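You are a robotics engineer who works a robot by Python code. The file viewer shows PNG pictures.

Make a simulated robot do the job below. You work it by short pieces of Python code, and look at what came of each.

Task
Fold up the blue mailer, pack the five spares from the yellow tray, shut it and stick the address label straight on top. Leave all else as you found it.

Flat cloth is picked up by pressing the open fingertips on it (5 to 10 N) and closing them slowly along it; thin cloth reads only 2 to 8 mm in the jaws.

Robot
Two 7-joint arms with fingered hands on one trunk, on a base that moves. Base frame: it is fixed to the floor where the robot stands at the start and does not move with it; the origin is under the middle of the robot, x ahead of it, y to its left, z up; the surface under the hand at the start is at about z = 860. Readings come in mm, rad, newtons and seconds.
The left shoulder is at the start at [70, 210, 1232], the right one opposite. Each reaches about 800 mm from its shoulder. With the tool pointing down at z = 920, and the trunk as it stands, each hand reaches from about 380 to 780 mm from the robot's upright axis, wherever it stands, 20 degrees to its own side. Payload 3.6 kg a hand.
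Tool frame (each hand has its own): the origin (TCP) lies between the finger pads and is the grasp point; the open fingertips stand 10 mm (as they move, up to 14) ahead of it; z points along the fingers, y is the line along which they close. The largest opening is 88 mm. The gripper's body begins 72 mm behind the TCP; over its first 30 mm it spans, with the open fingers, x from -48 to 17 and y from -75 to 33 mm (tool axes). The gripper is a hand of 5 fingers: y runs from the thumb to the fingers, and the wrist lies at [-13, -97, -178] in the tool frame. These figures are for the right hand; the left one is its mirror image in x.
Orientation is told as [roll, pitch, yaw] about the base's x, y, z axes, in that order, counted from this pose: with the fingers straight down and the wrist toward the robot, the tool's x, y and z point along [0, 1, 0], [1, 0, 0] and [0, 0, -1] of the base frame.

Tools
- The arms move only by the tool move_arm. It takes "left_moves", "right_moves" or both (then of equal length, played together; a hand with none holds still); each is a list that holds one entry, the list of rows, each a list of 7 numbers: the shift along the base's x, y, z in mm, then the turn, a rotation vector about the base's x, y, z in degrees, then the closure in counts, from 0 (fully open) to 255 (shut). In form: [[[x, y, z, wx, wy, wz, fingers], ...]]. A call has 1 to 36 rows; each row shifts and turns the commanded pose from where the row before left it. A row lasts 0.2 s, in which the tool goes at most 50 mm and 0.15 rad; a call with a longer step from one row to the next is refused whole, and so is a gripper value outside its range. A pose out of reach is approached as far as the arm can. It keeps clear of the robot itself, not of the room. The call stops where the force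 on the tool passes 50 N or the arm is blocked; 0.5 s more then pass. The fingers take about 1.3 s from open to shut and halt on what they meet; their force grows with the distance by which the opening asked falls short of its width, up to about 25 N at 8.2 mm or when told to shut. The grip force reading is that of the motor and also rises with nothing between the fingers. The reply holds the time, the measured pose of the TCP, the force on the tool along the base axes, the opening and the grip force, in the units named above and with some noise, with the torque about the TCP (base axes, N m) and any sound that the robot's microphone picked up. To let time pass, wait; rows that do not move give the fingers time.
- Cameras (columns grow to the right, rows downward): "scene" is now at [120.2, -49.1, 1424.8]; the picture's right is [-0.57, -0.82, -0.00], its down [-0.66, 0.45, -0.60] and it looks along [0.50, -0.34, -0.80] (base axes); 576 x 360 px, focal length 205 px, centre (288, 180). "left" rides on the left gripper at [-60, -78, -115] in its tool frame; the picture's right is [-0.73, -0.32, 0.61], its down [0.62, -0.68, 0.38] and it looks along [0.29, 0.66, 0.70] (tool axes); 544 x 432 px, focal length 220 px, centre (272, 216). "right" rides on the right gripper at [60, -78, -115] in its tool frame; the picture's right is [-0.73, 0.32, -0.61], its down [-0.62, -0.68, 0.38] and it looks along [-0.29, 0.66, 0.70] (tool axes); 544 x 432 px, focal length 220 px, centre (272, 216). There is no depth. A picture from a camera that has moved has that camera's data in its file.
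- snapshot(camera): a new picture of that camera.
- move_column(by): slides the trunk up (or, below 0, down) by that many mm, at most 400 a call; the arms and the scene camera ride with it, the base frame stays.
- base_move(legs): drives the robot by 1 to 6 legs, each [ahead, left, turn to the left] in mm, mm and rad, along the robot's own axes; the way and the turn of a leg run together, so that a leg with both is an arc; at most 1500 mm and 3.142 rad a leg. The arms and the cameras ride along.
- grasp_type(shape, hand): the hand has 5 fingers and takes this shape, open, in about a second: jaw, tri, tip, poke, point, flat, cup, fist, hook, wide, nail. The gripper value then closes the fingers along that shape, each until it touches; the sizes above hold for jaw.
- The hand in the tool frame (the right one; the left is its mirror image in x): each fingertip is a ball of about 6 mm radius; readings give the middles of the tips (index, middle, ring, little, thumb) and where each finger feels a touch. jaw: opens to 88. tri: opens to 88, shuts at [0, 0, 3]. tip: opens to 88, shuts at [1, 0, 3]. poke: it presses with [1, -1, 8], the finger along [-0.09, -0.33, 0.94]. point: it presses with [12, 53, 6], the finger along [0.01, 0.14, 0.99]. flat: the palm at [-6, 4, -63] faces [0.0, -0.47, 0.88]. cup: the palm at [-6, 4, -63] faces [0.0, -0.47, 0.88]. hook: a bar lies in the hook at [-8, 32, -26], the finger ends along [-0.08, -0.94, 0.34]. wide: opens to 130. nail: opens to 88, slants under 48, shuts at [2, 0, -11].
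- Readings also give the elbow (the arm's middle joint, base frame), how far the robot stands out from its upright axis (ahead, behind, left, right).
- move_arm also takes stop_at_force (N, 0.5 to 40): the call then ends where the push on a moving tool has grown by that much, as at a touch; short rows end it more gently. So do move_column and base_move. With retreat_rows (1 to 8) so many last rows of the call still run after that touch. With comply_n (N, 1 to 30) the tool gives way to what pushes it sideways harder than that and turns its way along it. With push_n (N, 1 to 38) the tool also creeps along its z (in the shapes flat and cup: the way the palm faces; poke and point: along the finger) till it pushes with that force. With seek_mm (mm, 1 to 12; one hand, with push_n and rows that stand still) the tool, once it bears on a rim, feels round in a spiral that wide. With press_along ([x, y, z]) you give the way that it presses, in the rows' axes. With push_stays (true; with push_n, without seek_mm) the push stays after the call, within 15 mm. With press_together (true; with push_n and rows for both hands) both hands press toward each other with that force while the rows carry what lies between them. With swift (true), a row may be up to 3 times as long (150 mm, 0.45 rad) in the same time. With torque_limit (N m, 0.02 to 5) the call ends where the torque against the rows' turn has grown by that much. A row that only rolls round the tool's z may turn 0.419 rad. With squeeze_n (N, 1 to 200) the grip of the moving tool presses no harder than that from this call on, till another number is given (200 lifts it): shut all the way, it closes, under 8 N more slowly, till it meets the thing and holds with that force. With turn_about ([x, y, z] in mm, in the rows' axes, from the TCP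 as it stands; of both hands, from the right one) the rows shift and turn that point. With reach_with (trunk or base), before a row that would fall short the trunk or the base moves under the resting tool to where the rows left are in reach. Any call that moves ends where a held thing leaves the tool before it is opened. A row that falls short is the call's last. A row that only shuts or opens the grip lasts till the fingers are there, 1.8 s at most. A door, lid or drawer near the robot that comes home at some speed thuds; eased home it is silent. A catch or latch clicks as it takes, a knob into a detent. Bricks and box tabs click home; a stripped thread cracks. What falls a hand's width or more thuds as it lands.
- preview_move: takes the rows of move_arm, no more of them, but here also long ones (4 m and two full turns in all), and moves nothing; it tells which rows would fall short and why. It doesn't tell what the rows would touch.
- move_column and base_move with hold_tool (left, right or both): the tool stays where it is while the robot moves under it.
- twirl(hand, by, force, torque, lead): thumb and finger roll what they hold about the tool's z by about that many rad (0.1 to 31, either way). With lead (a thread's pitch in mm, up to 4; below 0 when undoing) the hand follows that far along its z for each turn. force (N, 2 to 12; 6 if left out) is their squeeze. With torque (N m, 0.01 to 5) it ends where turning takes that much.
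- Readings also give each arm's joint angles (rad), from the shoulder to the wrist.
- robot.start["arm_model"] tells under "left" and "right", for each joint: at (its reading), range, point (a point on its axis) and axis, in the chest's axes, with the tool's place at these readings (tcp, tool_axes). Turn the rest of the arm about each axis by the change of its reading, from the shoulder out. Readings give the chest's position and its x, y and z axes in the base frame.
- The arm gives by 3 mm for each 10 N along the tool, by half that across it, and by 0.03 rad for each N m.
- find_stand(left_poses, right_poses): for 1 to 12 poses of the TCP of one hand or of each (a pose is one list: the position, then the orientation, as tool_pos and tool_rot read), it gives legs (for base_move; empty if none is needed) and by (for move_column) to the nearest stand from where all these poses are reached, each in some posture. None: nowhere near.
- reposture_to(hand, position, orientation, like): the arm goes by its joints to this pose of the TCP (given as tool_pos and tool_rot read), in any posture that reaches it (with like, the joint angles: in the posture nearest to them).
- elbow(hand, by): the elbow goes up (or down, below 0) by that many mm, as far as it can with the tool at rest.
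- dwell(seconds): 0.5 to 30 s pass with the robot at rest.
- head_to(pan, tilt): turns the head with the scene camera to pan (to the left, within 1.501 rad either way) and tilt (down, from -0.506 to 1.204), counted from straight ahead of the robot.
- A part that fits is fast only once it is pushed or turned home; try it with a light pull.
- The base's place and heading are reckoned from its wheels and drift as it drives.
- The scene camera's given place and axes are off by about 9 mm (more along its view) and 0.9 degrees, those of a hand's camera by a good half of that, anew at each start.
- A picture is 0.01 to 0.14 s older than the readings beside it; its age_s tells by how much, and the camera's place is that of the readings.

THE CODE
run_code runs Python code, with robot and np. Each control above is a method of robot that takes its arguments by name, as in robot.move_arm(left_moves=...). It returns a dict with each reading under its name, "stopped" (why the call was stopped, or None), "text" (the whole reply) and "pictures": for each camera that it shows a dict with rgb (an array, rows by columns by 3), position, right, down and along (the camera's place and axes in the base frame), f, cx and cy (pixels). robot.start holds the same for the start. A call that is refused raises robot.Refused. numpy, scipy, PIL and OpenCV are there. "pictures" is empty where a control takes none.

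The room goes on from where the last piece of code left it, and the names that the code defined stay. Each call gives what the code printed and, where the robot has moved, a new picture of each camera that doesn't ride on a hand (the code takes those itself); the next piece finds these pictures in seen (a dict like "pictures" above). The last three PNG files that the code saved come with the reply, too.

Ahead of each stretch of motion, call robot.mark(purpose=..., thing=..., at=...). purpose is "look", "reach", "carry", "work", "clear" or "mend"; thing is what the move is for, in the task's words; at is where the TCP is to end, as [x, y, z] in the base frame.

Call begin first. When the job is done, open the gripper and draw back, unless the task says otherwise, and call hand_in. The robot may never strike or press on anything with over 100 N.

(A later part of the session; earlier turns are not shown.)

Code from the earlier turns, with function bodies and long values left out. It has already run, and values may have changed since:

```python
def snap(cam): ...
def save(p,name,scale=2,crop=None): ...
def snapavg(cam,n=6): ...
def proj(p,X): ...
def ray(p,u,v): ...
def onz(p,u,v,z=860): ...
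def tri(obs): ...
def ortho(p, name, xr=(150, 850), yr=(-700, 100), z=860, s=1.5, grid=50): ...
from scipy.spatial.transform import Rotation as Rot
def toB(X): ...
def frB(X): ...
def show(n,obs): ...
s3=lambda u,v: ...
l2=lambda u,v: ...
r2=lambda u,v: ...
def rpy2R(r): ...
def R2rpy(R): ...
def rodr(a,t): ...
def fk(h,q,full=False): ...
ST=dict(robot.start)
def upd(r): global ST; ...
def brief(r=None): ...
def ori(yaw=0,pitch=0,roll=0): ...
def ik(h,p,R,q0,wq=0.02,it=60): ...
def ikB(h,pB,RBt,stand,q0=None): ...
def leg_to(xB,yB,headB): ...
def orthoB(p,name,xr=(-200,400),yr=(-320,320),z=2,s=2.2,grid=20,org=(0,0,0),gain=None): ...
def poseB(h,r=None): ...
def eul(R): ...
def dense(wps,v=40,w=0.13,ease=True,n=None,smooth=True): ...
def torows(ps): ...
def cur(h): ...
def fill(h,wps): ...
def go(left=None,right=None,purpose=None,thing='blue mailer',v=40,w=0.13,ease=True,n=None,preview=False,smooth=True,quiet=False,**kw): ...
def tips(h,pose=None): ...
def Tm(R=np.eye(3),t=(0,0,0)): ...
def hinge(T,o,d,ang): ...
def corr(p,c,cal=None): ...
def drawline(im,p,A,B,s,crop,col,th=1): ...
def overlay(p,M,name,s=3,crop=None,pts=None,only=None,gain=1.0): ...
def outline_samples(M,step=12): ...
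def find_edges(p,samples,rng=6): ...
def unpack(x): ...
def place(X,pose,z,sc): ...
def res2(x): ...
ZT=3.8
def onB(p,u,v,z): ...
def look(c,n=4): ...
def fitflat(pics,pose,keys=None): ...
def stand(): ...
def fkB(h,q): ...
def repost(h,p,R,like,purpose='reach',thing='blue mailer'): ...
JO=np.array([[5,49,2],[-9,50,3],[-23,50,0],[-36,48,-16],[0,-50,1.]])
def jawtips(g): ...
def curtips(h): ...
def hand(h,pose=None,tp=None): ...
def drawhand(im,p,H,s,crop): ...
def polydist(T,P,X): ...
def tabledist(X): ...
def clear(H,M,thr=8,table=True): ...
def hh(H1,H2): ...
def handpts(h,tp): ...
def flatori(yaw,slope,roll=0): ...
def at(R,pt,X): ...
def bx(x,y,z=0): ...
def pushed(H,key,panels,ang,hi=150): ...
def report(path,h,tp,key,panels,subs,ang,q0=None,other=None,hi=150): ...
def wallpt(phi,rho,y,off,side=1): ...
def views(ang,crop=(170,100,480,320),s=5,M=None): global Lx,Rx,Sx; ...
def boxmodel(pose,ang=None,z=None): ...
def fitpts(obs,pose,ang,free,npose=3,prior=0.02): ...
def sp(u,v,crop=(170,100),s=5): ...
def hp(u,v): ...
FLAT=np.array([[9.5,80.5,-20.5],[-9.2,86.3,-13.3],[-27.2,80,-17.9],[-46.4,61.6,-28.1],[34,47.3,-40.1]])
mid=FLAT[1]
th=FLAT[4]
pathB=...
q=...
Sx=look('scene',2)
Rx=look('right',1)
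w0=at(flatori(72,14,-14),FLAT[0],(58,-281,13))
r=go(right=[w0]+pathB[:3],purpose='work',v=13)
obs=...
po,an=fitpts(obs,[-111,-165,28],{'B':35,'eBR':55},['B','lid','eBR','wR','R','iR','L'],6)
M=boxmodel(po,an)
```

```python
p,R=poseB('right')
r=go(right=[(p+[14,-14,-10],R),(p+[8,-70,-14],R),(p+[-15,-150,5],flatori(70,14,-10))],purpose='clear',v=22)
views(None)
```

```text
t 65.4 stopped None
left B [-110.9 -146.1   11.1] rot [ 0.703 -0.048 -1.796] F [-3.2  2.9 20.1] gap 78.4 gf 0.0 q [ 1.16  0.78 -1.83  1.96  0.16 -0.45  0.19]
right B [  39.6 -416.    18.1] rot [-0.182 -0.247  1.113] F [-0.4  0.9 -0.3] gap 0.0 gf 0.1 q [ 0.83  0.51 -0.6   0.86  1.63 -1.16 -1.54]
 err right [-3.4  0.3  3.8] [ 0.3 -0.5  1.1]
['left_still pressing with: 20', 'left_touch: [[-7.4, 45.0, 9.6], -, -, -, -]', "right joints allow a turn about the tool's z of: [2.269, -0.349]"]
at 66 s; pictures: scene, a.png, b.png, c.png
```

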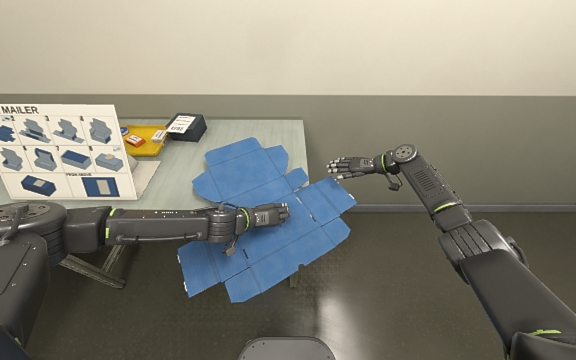

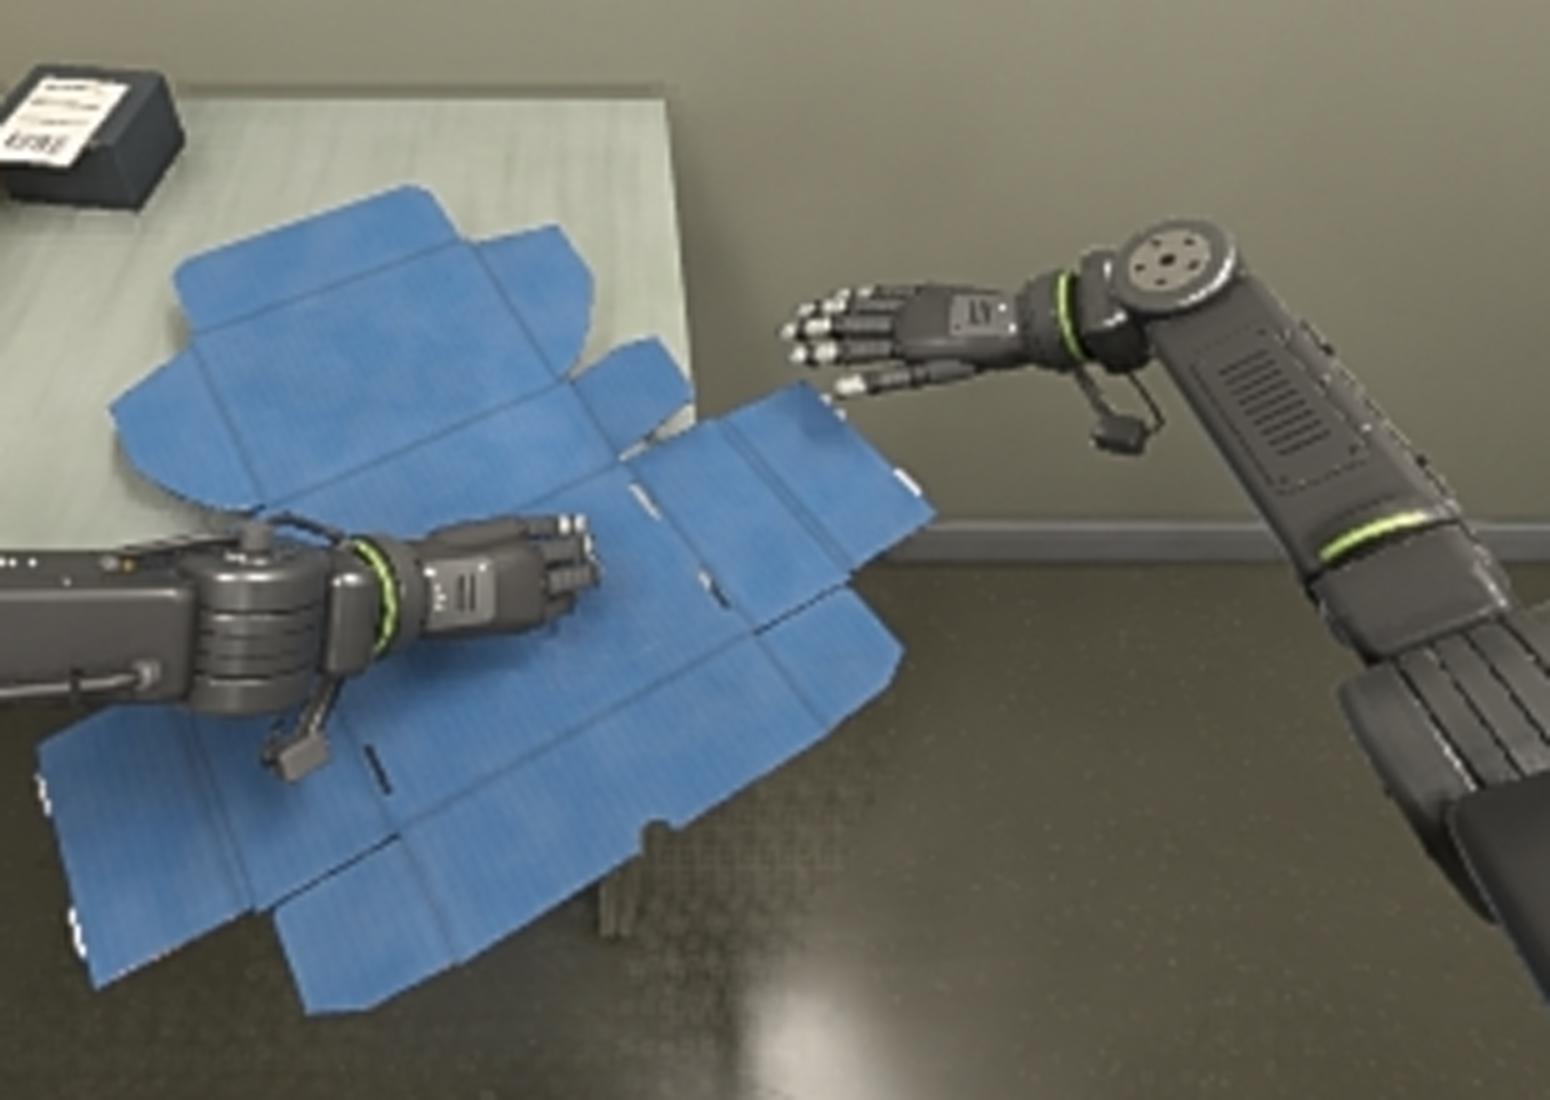

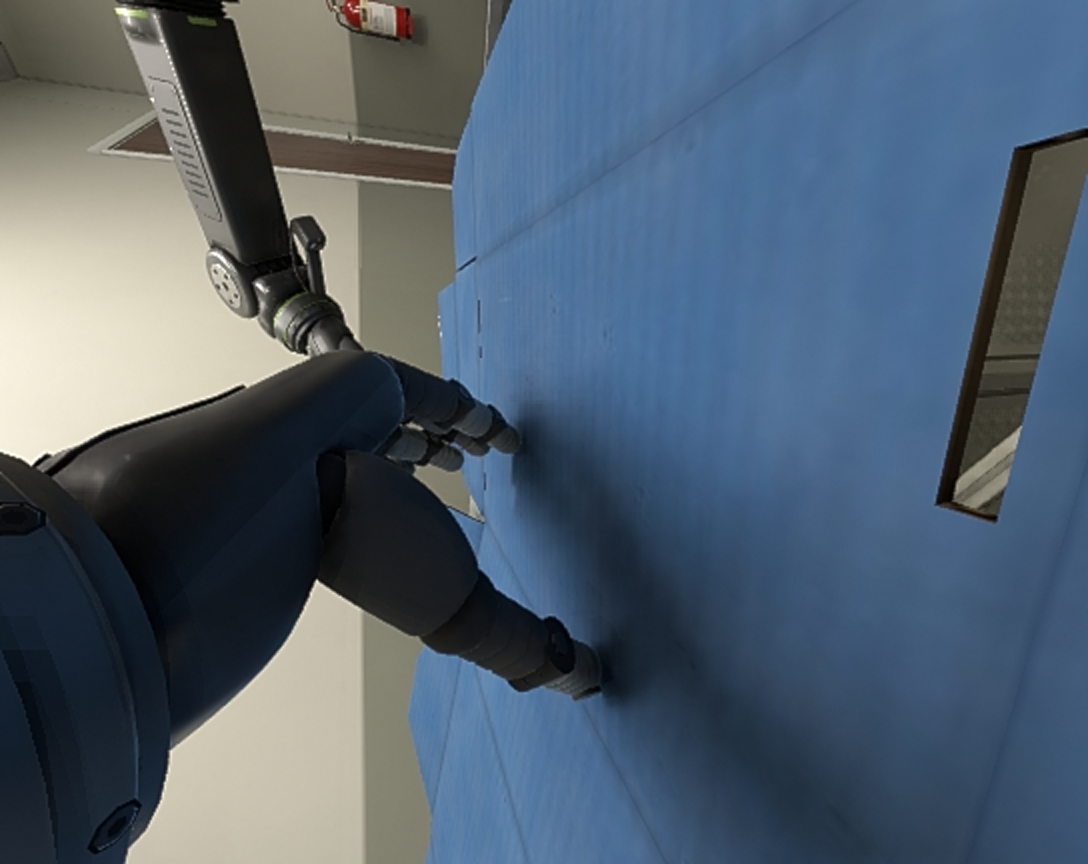

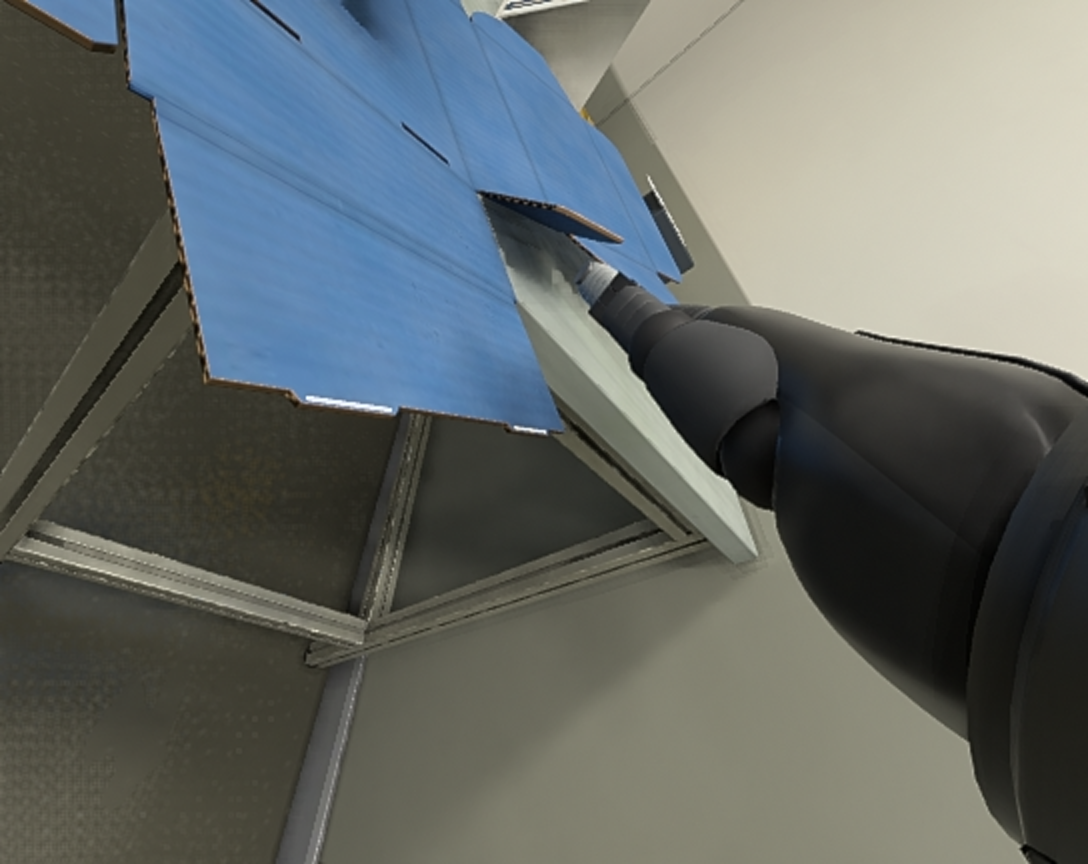

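```python
obs=[(Sx,'F',1,sp(830,731)),(Sx,'F',6,sp(460,965)),(Sx,'iR',1,sp(803,380)),(Sx,'iR',10,sp(935,513)),(Sx,'iL',1,sp(97,990)),(Sx,'iL',10,sp(38,750)),(Sx,'wL',5,sp(108,410)),(Sx,'wR',5,sp(557,225)),(Sx,'lid',2,sp(471,238)),(Sx,'lid',1,sp(188,337)),(Sx,'eBR',3,sp(657,338)),
(Sx,'base',(-41,-117),sp(714,590)),(Sx,'base',(41,-117),sp(645,500)),(Sx,'base',(-41,117),sp(377,770)),(Sx,'base',(-78,120),sp(399,836)),
(Lx,'base',(-57,114),hp(1014,149)),(Lx,'base',(-25,114),hp(935,505)),(Lx,'base',(-25,119.5),hp(997,522)),(Rx,'R',2,hp(130,88)),(Rx,'base',(78,-120),hp(478,192)),(Rx,'eBR',3,hp(624,240)),(Rx,'iR',10,hp(207,378)),(Rx,'iR',1,hp(564,430))]
po,an=fitpts(obs,po,{'B':15,'eBR':25},['B','lid','eBR','wR','R','iR','L'],6)
M=boxmodel(po,an);overlay(Sx,M,'a.png',5,(170,100,480,320));overlay(Rx,M,'c.png',2);
```

```text
pose [-134.1 -157.    30.7    0.9    0.4   -1.5] {'B': 11.5, 'eBR': 35.9, 'lid': -3.0, 'wR': 14.1, 'R': -0.4, 'iR': 2.0, 'L': -2.7} res [1.2 0.9 0.2 1.2 1.4 0.8 1.2 0.3 1.3 0.7 0.5 0.4 0.2 0.8 0.5 1.6 2.8 2.
 1.6 4.5 0.3 1.5 2. ]
at 66 s; pictures: a.png, c.png
```

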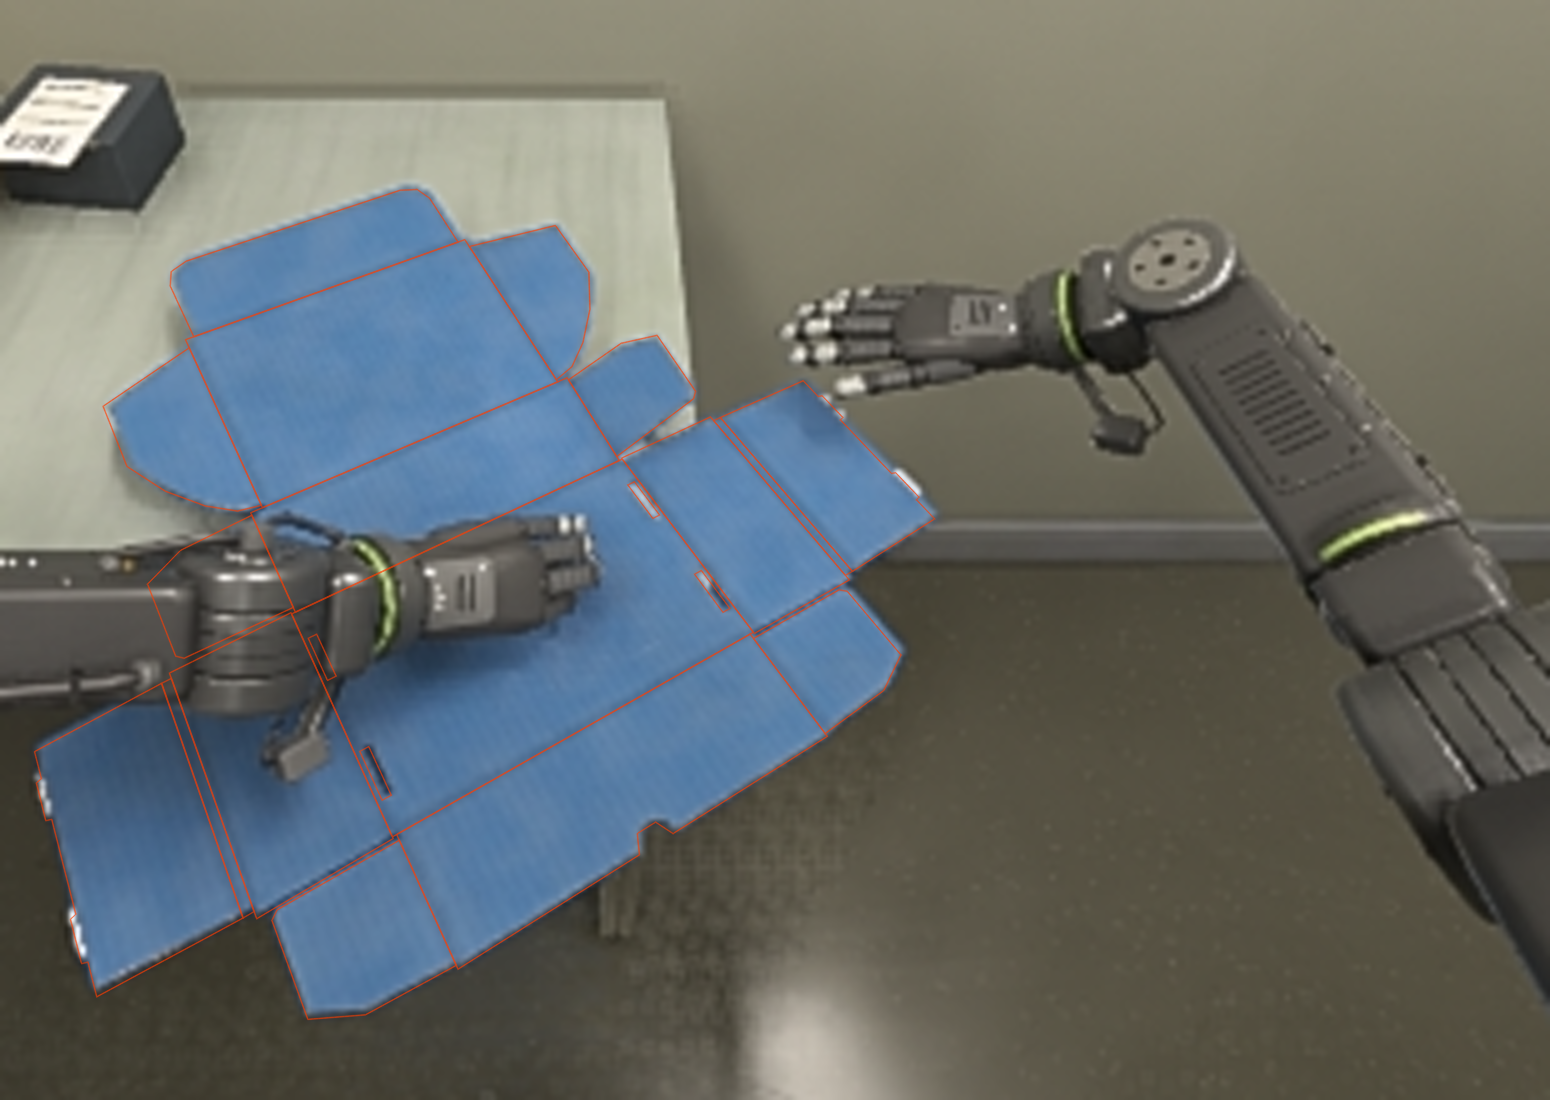

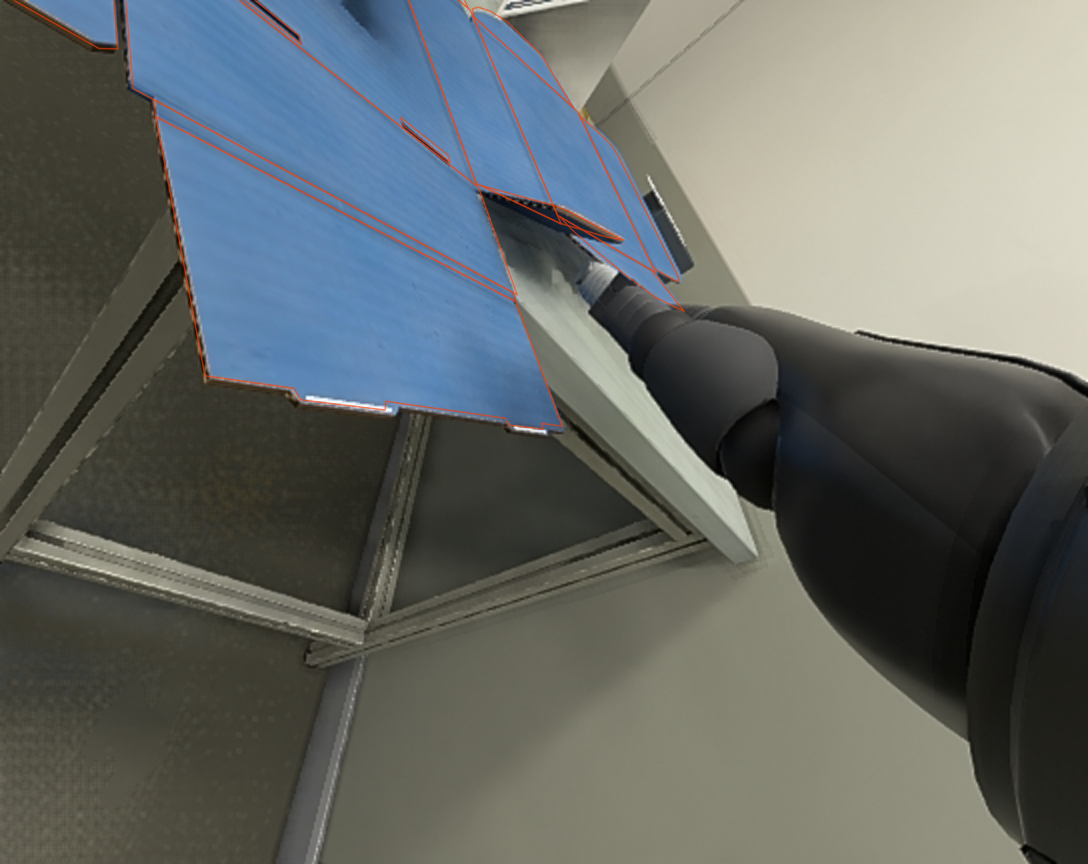

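```python
BOX=[-134.1,-157,30.7];ANG={'B':13,'lid':-3,'eBR':36,'wR':14,'iR':2}
PIV=tips('left')[0].copy();print(PIV)
def turned(B,d,P):
    c=Rot.from_euler('z',d,degrees=True).apply([B[0]-P[0],B[1]-P[1],0]);return [c[0]+P[0],c[1]+P[1],B[2]+d]
def bxp(B,x,y,z=0): return Rot.from_euler('z',B[2],degrees=True).apply([x,y,0])+[B[0],B[1],ZT+z]
app=[at(flatori(52,45),mid,bx(104,-262,25)),at(flatori(40,68),mid,bx(102,-250,-19))]
rake=[]
for d in(-8,-16,-24,-32,-40):
    Bd=turned(BOX,d,PIV);rake.append(at(flatori(Bd[2]+10,68),mid,bxp(Bd,88,-250,-19)))
    q,e,er,mg=ikB('right',*rake[-1],stand(),ST['right_joint angles'])
    print(np.round(Bd),clear(hand('right',rake[-1],FLAT),boxmodel(Bd,ANG),20),round(e),round(mg,2),q.round(2),hh(hand('right',rake[-1],FLAT),hand('left')))
M=boxmodel(BOX,ANG);print([clear(hand('right',d,FLAT),M,10) for d in dense(fill('right',app),v=30)])
D=go(right=app+rake,preview=True,v=25)
```

```text
[-111.32128014 -185.71236068    7.24822402]
[-130. -154.   23.] {'iR': ('index', 4)} 0 0.21 [ 1.52  0.33 -2.09  0.9   1.88 -1.18 -0.06] (154, 'thumb', 'ring')
[-125. -152.   15.] {'iR': ('index', 4)} 0 0.24 [ 1.55  0.46 -2.07  1.13  1.8  -1.15  0.17] (156, 'thumb', 'ring')
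[-120. -150.    7.] {'iR': ('index', 4)} 0 0.26 [ 1.57  0.58 -2.07  1.32  1.73 -1.14  0.4 ] (157, 'thumb', 'ring')
[-115. -149.   -1.] {'iR': ('index', 4)} 0 0.27 [ 1.58  0.68 -2.06  1.49  1.66 -1.13  0.63] (159, 'thumb', 'ring')
[-110. -149.   -9.] {'iR': ('index', 4)} 0 0.27 [ 1.58  0.76 -2.06  1.65  1.59 -1.12  0.85] (160, 'thumb', 'middle')
[{}, {}, {}, {}, {}, {}, {}, {}, {}, {}, {}, {}]
18 rows; every row is in reach
right fingertips at the last pose, as now bent (base frame): [[212.0, -744.0, 851.0], [211.0, -763.0, 843.0], [205.0, -780.0, 850.0], [190.0, -796.0, 870.0], [205.0, -718.0, 887.0]]
at 68 s; pictures: scene
```

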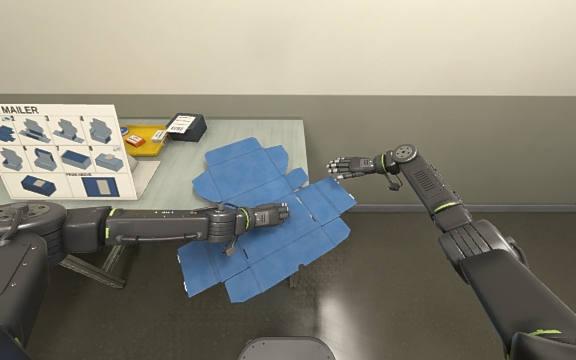

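```python
rake=[at(flatori(turned(BOX,d,PIV)[2]+10,68),mid,bxp(turned(BOX,d,PIV),84,-250,-19)) for d in(-2,-8,-16,-24,-32)]
r=go(left=[(None,None)],n=1,ease=False,purpose='mend',push_n=7,press_along=[0,0,-1],push_stays=True,quiet=True)
r=go(right=app,purpose='mend',v=30,quiet=True)
r=go(right=rake,purpose='mend',v=18)
views({**ANG},M=boxmodel(turned(BOX,-32,PIV),ANG))
```

```text
t 74.8 stopped None
left B [-109.5 -145.1   13.4] rot [ 0.699 -0.03  -1.79 ] F [-0.6  0.8  7.7] gap 79.4 gf 0.1 q [ 1.17  0.78 -1.84  1.97  0.17 -0.48  0.18]
right B [-113.4 -403.3   29.9] rot [ 0.     0.7   -0.064] F [ 1.5 -0.7 -0.3] gap 80.6 gf 0.0 q [ 1.51  0.72 -1.95  1.53  1.57 -1.19  0.66]
 err right [-1.   0.  -0.1] [-0.   0.2 -0.1]
['left_still pressing with: 7', 'left_touch: [[-7.2, 45.3, 9.3], -, -, -, -]', 'right_touch: [[10.2, 76.2, -25.6], -, -, -, -]', "right joints allow a turn about the tool's z of: [1.047, -1.222]"]
at 76 s; pictures: scene, a.png, b.png, c.png
```

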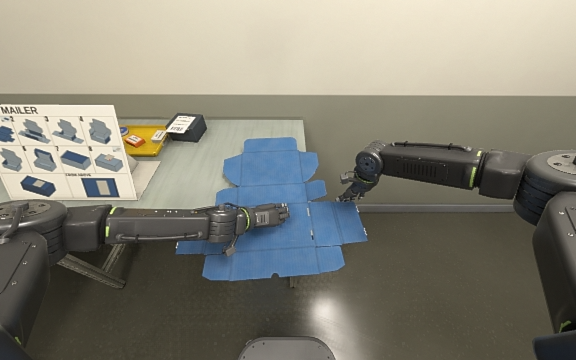

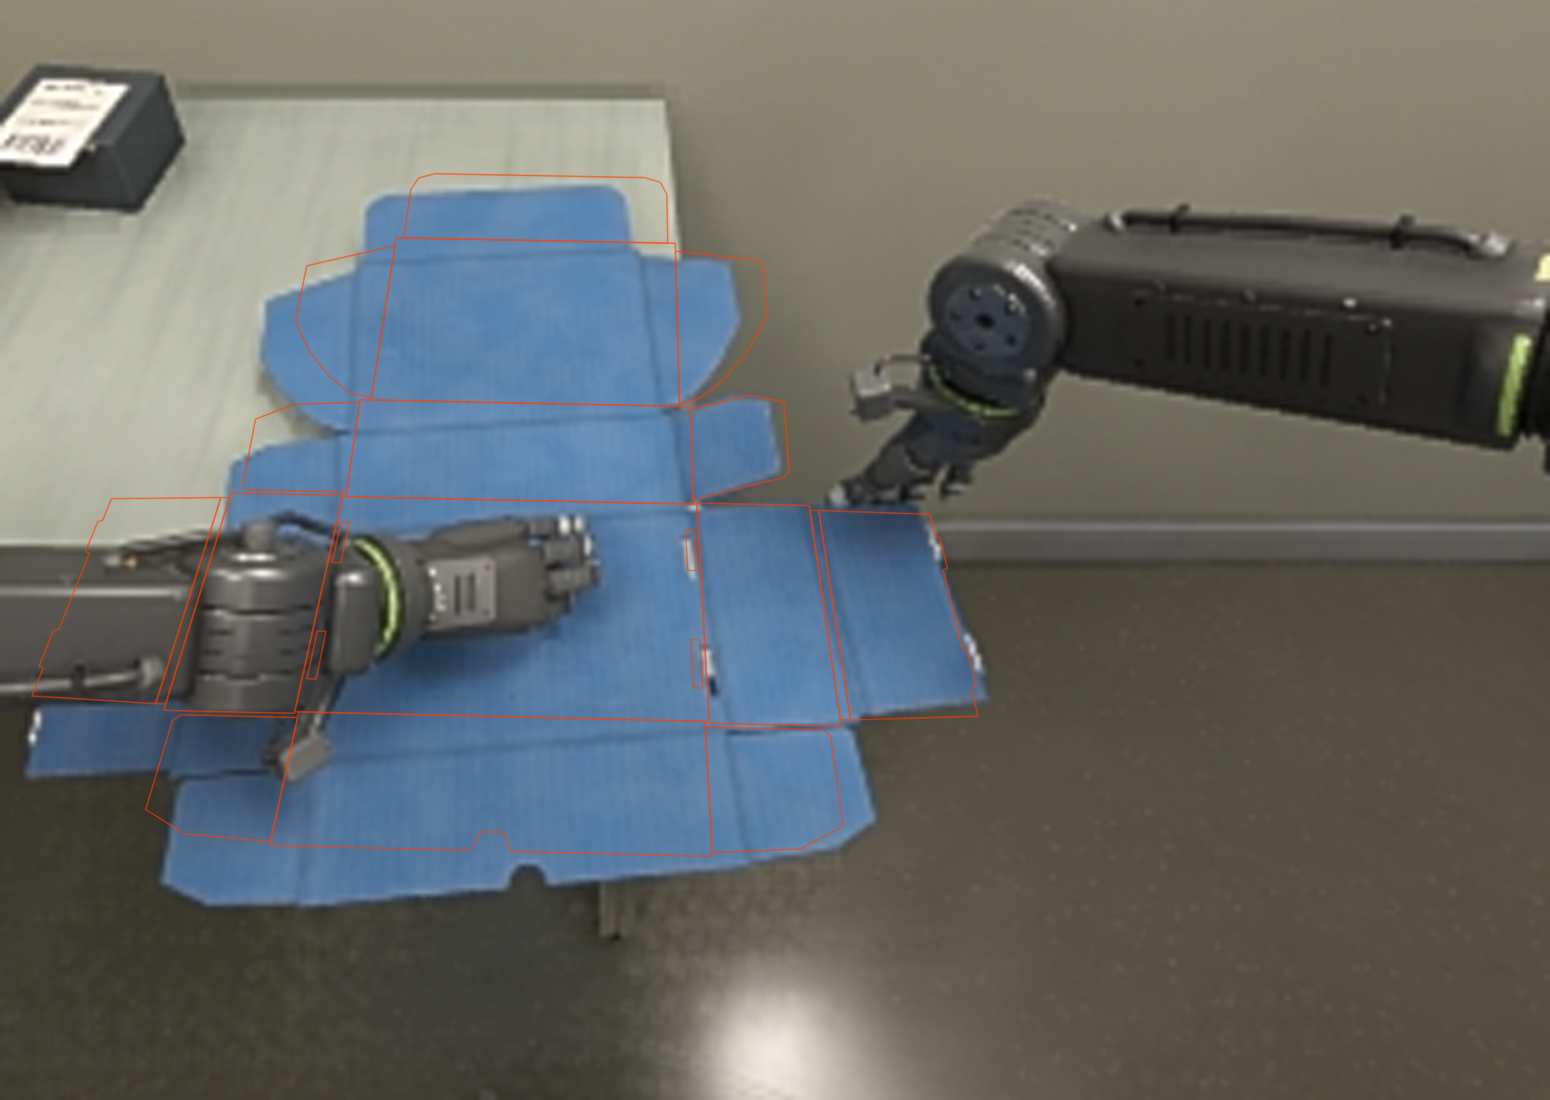

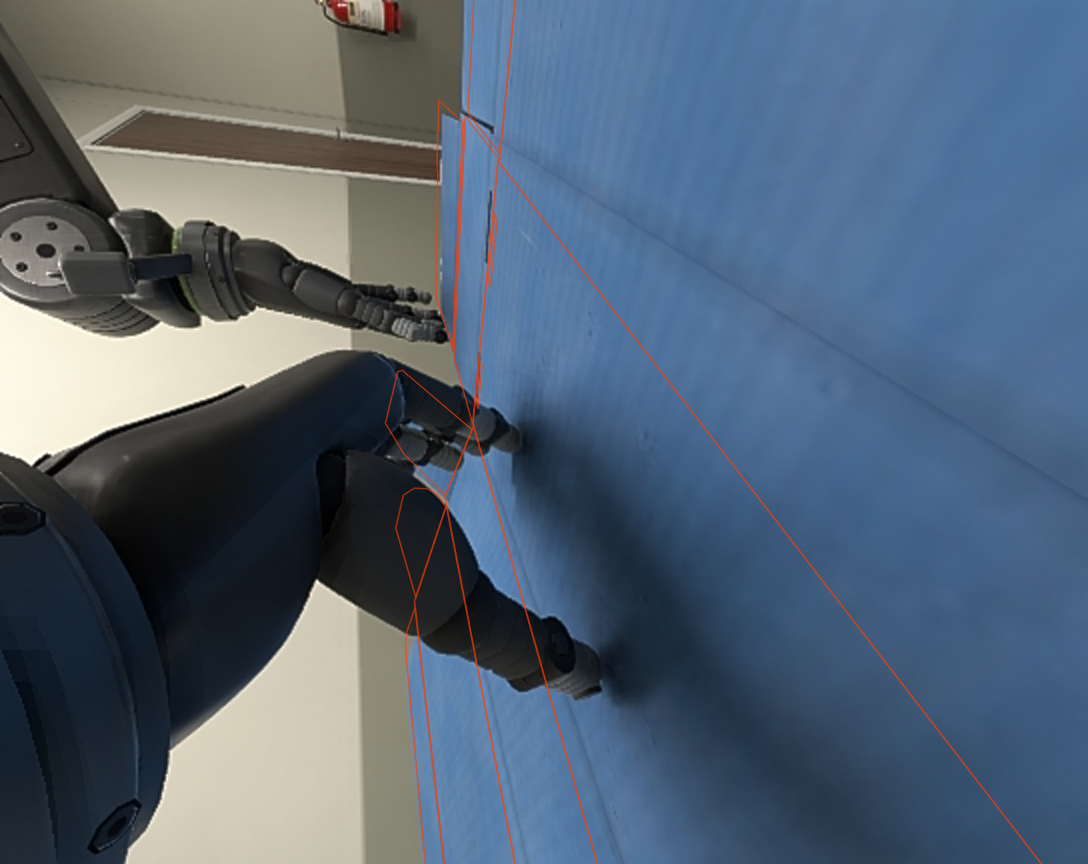

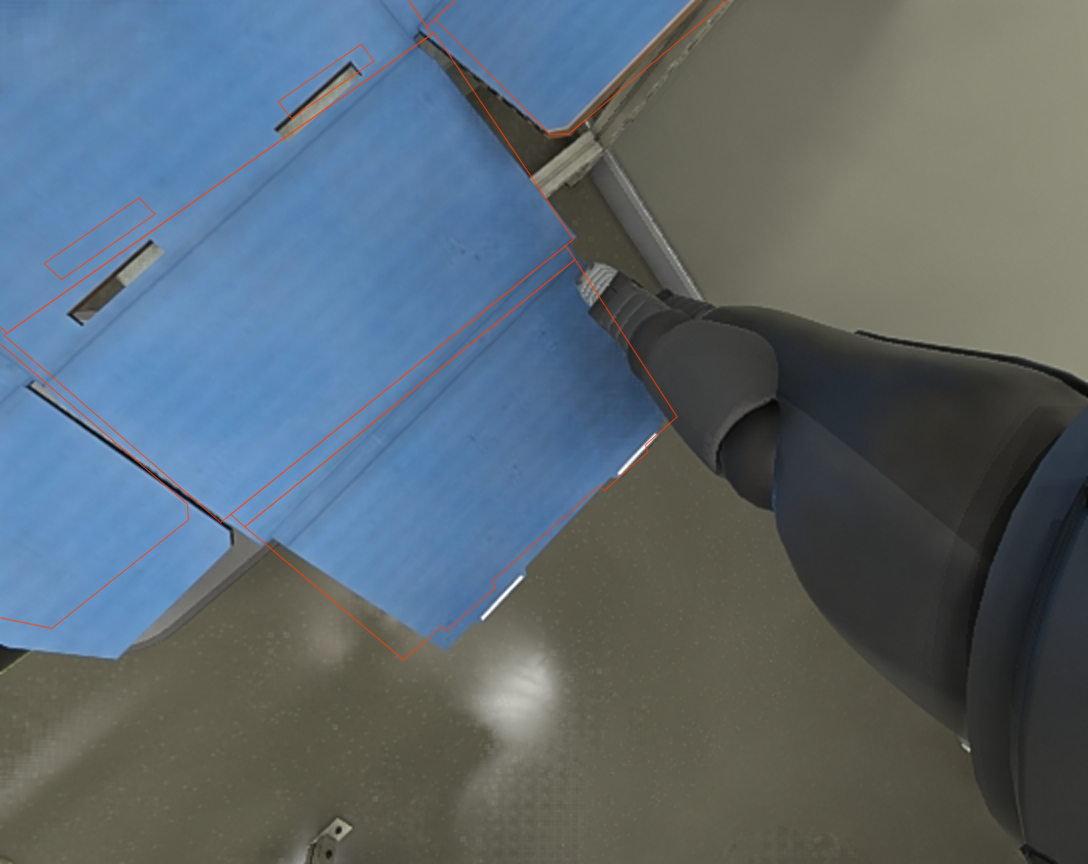

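```python
obs=[(Sx,'F',1,sp(751,865)),(Sx,'F',6,sp(300,907)),(Sx,'iR',10,sp(987,698)),(Sx,'iL',1,sp(25,776)),(Sx,'wL',5,sp(266,300)),(Sx,'wR',5,sp(729,264)),(Sx,'lid',2,sp(640,250)),(Sx,'lid',1,sp(358,262)),(Sx,'eBR',3,sp(768,402)),(Sx,'eFR',3,sp(875,820)),(Sx,'eFL',3,sp(162,882)),
(Rx,'base',(57,-114),hp(352,63)),(Rx,'base',(25,-114),hp(275,129)),(Rx,'base',(-25,-114),hp(151,240)),(Rx,'base',(-57,-114),hp(67,314)),(Rx,'base',(-57,-119.5),hp(81,326)),(Rx,'iR',10,hp(446,651)),(Rx,'eBR',1,hp(551,131)),(Rx,'eFR',3,hp(118,658)),(Lx,'base',(-78,-120),hp(494,131))]
po,an=fitpts(obs,[-134,-152,4],ANG,['B','lid','eBR','wR','R','iR'],3)
BOX=po[:3];ANG=an;M=boxmodel(po,an);overlay(Sx,M,'a.png',5,(170,100,480,320));overlay(Rx,M,'c.png',2);
FLATL=FLAT*[-1,1,1]
st=list(stand());st[0]+=50
def hold(B,x,y,z,yaw,slope,roll=0): return at(flatori(B[2]+yaw,slope,roll),FLATL[1],bxp(B,x,y,z))
for slope in(18,22,26):
  for yaw in(-15,-30):
    w=hold(BOX,66,-40,6,yaw,slope);H=hand('left',w,FLAT);q,e,er,mg=ikB('left',*w,st,ST['left_joint angles'])
    lim=next(a for a in range(100,180,2) if any(k in clear(H,boxmodel(BOX,{'B':a}),0,False) and clear(H,boxmodel(BOX,{'B':a}),0,False)[k][0] not in('middle','index','ring') for k in('B','lid','flap','wL','wR')))
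    print(slope,yaw,round(e),round(mg,2),q.round(2),lim,clear(H,boxmodel(BOX,{'B':135}),6,False))
```

```text
pose [-133.4 -156.6    4.7    0.     0.     0. ] {'B': 11.8, 'lid': -1.2, 'eBR': 35.8, 'wR': 12.6, 'iR': 22.3, 'R': -10.9} res [1.1 0.8 0.9 1.1 1.1 1.1 1.  0.7 1.3 1.2 1.1 2.6 1.2 0.6 0.4 2.7 0.2 0.1
 2.3 4.2]
18 -15 0 0.27 [-0.23 -0.03 -0.58  2.08 -0.43 -1.12  0.35] 138 {'base': ('middle', 1), 'B': ('ring', -3), 'flap': ('wrist', 5)}
18 -30 0 0.27 [ 0.19  0.52 -0.95  2.13 -0.04 -1.12  0.71] 134 {'base': ('middle', 1), 'B': ('ring', -7), 'lid': ('wrist', -10), 'flap': ('wrist', -10)}
22 -15 0 0.18 [-0.23 -0.12 -0.53  2.09 -0.41 -1.21  0.24] 134 {'base': ('middle', 1), 'B': ('ring', -4), 'lid': ('wrist', -7), 'flap': ('wrist', -11)}
22 -30 0 0.23 [ 0.99  0.65 -1.79  2.14  0.11 -1.16  1.41] 130 {'base': ('middle', 1), 'B': ('ring', -8), 'lid': ('wrist', -25), 'flap': ('wrist', -26)}
26 -15 0 0.11 [ 1.52  0.23 -2.3   2.1   0.41 -1.28  2.17] 130 {'base': ('middle', 1), 'B': ('ring', -5), 'lid': ('wrist', -20), 'flap': ('wrist', -28)}
26 -30 0 0.24 [ 1.18  0.6  -1.93  2.14  0.25 -1.15  1.5 ] 126 {'base': ('middle', 1), 'B': ('little', -8), 'lid': ('wrist', -39), 'flap': ('wrist', -42)}
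at 76 s; pictures: a.png, c.png
```

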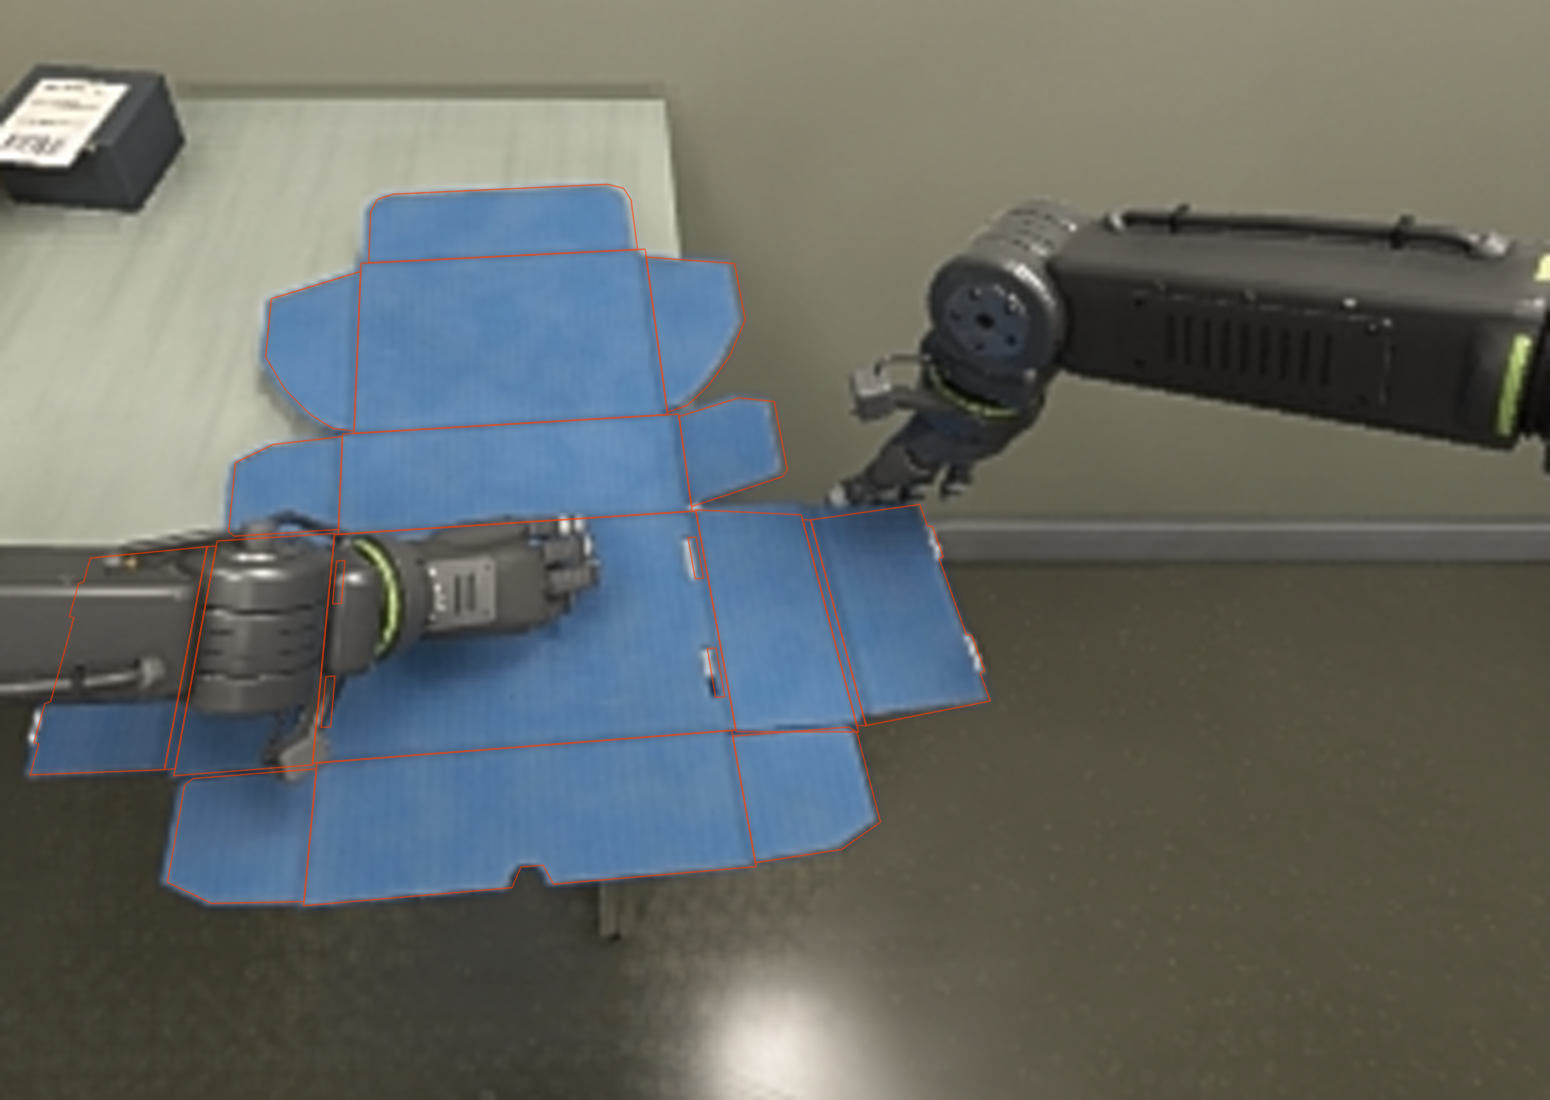

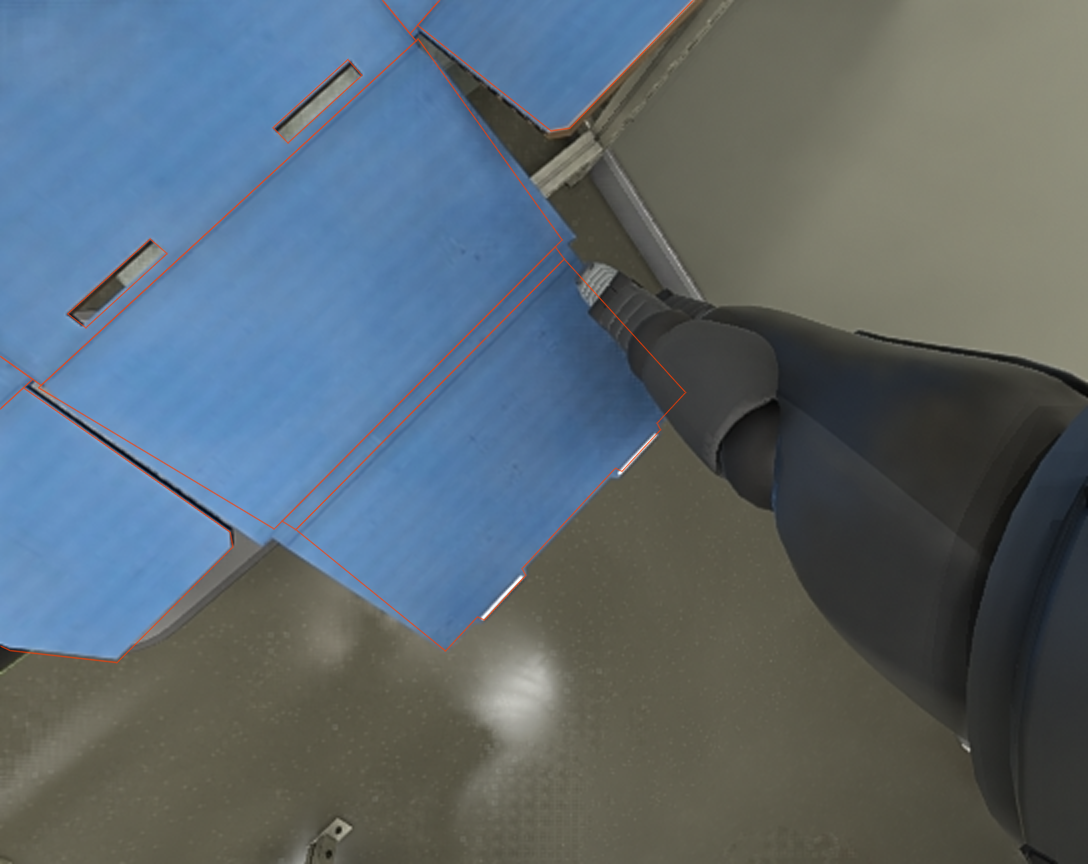

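```python
BOX=[-133.4,-156,4.5];ANG={'B':12,'lid':-1.5,'eBR':36,'wR':13,'iR':2}
robot.mark(purpose='reach',thing='blue mailer',at=list(ST['right_tool_pos']))
r=upd(robot.base_move(legs=[[0,0,np.radians(14)]],hold_tool='both'));brief(r);print(stand())
wl=hold(BOX,62,-42,78,-25,18)
entry=[at(flatori(72,12,-8),th,bx(176,-232,16)),at(flatori(76,8,-8),th,bx(176,-160,8)),at(flatori(78,7,-8),th,bx(176,-88,8))]
M=boxmodel(BOX,ANG);q=ST['right_joint angles']
for w in entry:
    q,e,er,mg=ikB('right',*w,stand(),q);print(round(e),round(mg,2),q.round(2),clear(hand('right',w,FLAT),M,10))
print(ikB('left',*wl,stand(),ST['left_joint angles']),ikB('left',*hold(BOX,68,-42,5,-25,18),stand(),ST['left_joint angles']))
pl,Rl=poseB('left');pr,Rr=poseB('right')
PL=[(pl+[0,0,22],Rl),wl];PR=[(pr+[15,-5,35],Rr),entry[0]]
print([clear(hand('left',d,JO),M,8) for d in dense(fill('left',PL))]);print([clear(hand('right',d,FLAT),M,8) for d in dense(fill('right',PR))])
D=go(left=PL,right=PR,preview=True)
```

```text
t 78.8 stopped None
left B [-109.3 -145.5   13.4] rot [ 0.701 -0.029 -1.787] F [-0.2 -0.4  8.1] gap 78.9 gf 0.0 q [ 1.28  0.44 -1.93  1.77  0.35 -0.38  0.08]
right B [-113.7 -403.8   29.5] rot [ 0.     0.695 -0.067] F [ 0.5 -0.1 -0.6] gap 0.0 gf 0.0 q [ 1.56  1.12 -2.02  1.77  1.5  -1.16  0.75]
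(np.float64(-589.4198868584737), np.float64(-193.91556661532888), np.float64(13.789690267340141), np.float64(1233.4))
1 0.15 [ 0.99  0.58 -0.86  0.2   2.13 -1.2  -1.98] {}
0 0.2 [ 0.95  0.48 -0.78  0.25  2.09 -1.17 -1.98] {'table': ('middle', -1)}
0 0.35 [ 0.87  0.44 -0.73  0.49  1.97 -1.05 -1.82] {'lid': ('index', -5), 'wR': ('thumb', -10), 'table': ('middle', -1)}
(array([ 1.35038848,  0.2968351 , -1.9010668 ,  1.96844501,  0.35472919,
       -1.0877936 ,  1.49237203]), np.float64(1.4210854715202004e-14), np.float64(2.5207766555478657e-16), np.float64(0.30592640490234113)) (array([ 0.8939739 ,  0.32523845, -1.60984195,  1.78655063,  0.14898495,
       -1.03255877,  1.15731247]), np.float64(2.873967505387993e-13), np.float64(3.4118746833549066e-16), np.float64(0.36116123128277167))
[{'base': ('index', 1), 'table': ('index', 3)}, {}, {}, {}, {}, {}, {}, {}, {}, {}, {}, {}, {}, {}]
[{'iR': ('index', -7)}, {'iR': ('middle', 1)}, {}, {}, {}, {}, {}, {}, {}, {}, {}, {}, {}, {}, {}, {}]
15 rows; every row is in reach
left fingertips at the last pose, as now bent (base frame): [[207.0, -537.0, 913.0], [222.0, -531.0, 917.0], [230.0, -519.0, 920.0], [233.0, -505.0, 935.0], [135.0, -484.0, 902.0]]
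right fingertips at the last pose, as now bent (base frame): [[377.0, -731.0, 874.0], [398.0, -733.0, 875.0], [410.0, -748.0, 878.0], [416.0, -775.0, 883.0], [337.0, -752.0, 880.0]]
at 79 s; pictures: scene
```

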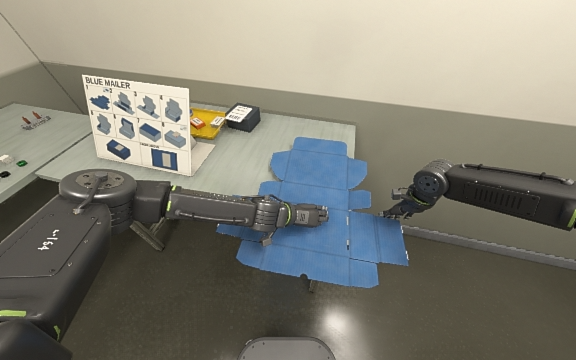

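```python
entry=[at(flatori(68,11,-5),th,bx(176,-228,16)),at(flatori(74,7,-5),th,bx(176,-160,10)),at(flatori(78,6,-5),th,bx(176,-88,10))]
PR=[(pr+[15,-5,35],Rr),entry[0]]
r=go(left=PL,right=PR,purpose='reach')
r=upd(robot.grasp_type(shape='flat',hand='left'));print(r['left_fingertips'])
views(ANG,crop=(200,110,500,320))
```

```text
t 83.7 stopped None
left B [-148.9 -171.6   51.7] rot [ 0.003 -0.167 -0.584] F [-0.5  0.7  0.2] gap 79.0 gf 0.1 q [ 0.9   0.35 -1.44  1.98  0.27 -1.23  1.01]
right B [  83.7 -414.9  -29.8] rot [-0.092 -0.293  1.012] F [ 0.4 -0.   0.8] gap 0.0 gf 0.0 q [ 0.94  0.78 -1.25  0.6   2.52 -0.96 -1.81]
 err left [ 0.   1.1 -1.9] [ 0.3  0.4 -0.6]
 err right [-0.  -0.4 -0.5] [-0.2 -0.1 -0.2]
["left joints allow a turn about the tool's z of: [3.491, -0.175]", "right joints allow a turn about the tool's z of: [0.873, 0.0]"]
[[-9.7, 78.2, -17.4], [9.3, 84.7, -11.2], [27.4, 77.1, -14.5], [44.7, 60.4, -26.0], [-41.0, 43.1, -38.1]]
at 85 s; pictures: scene, a.png, b.png, c.png
```

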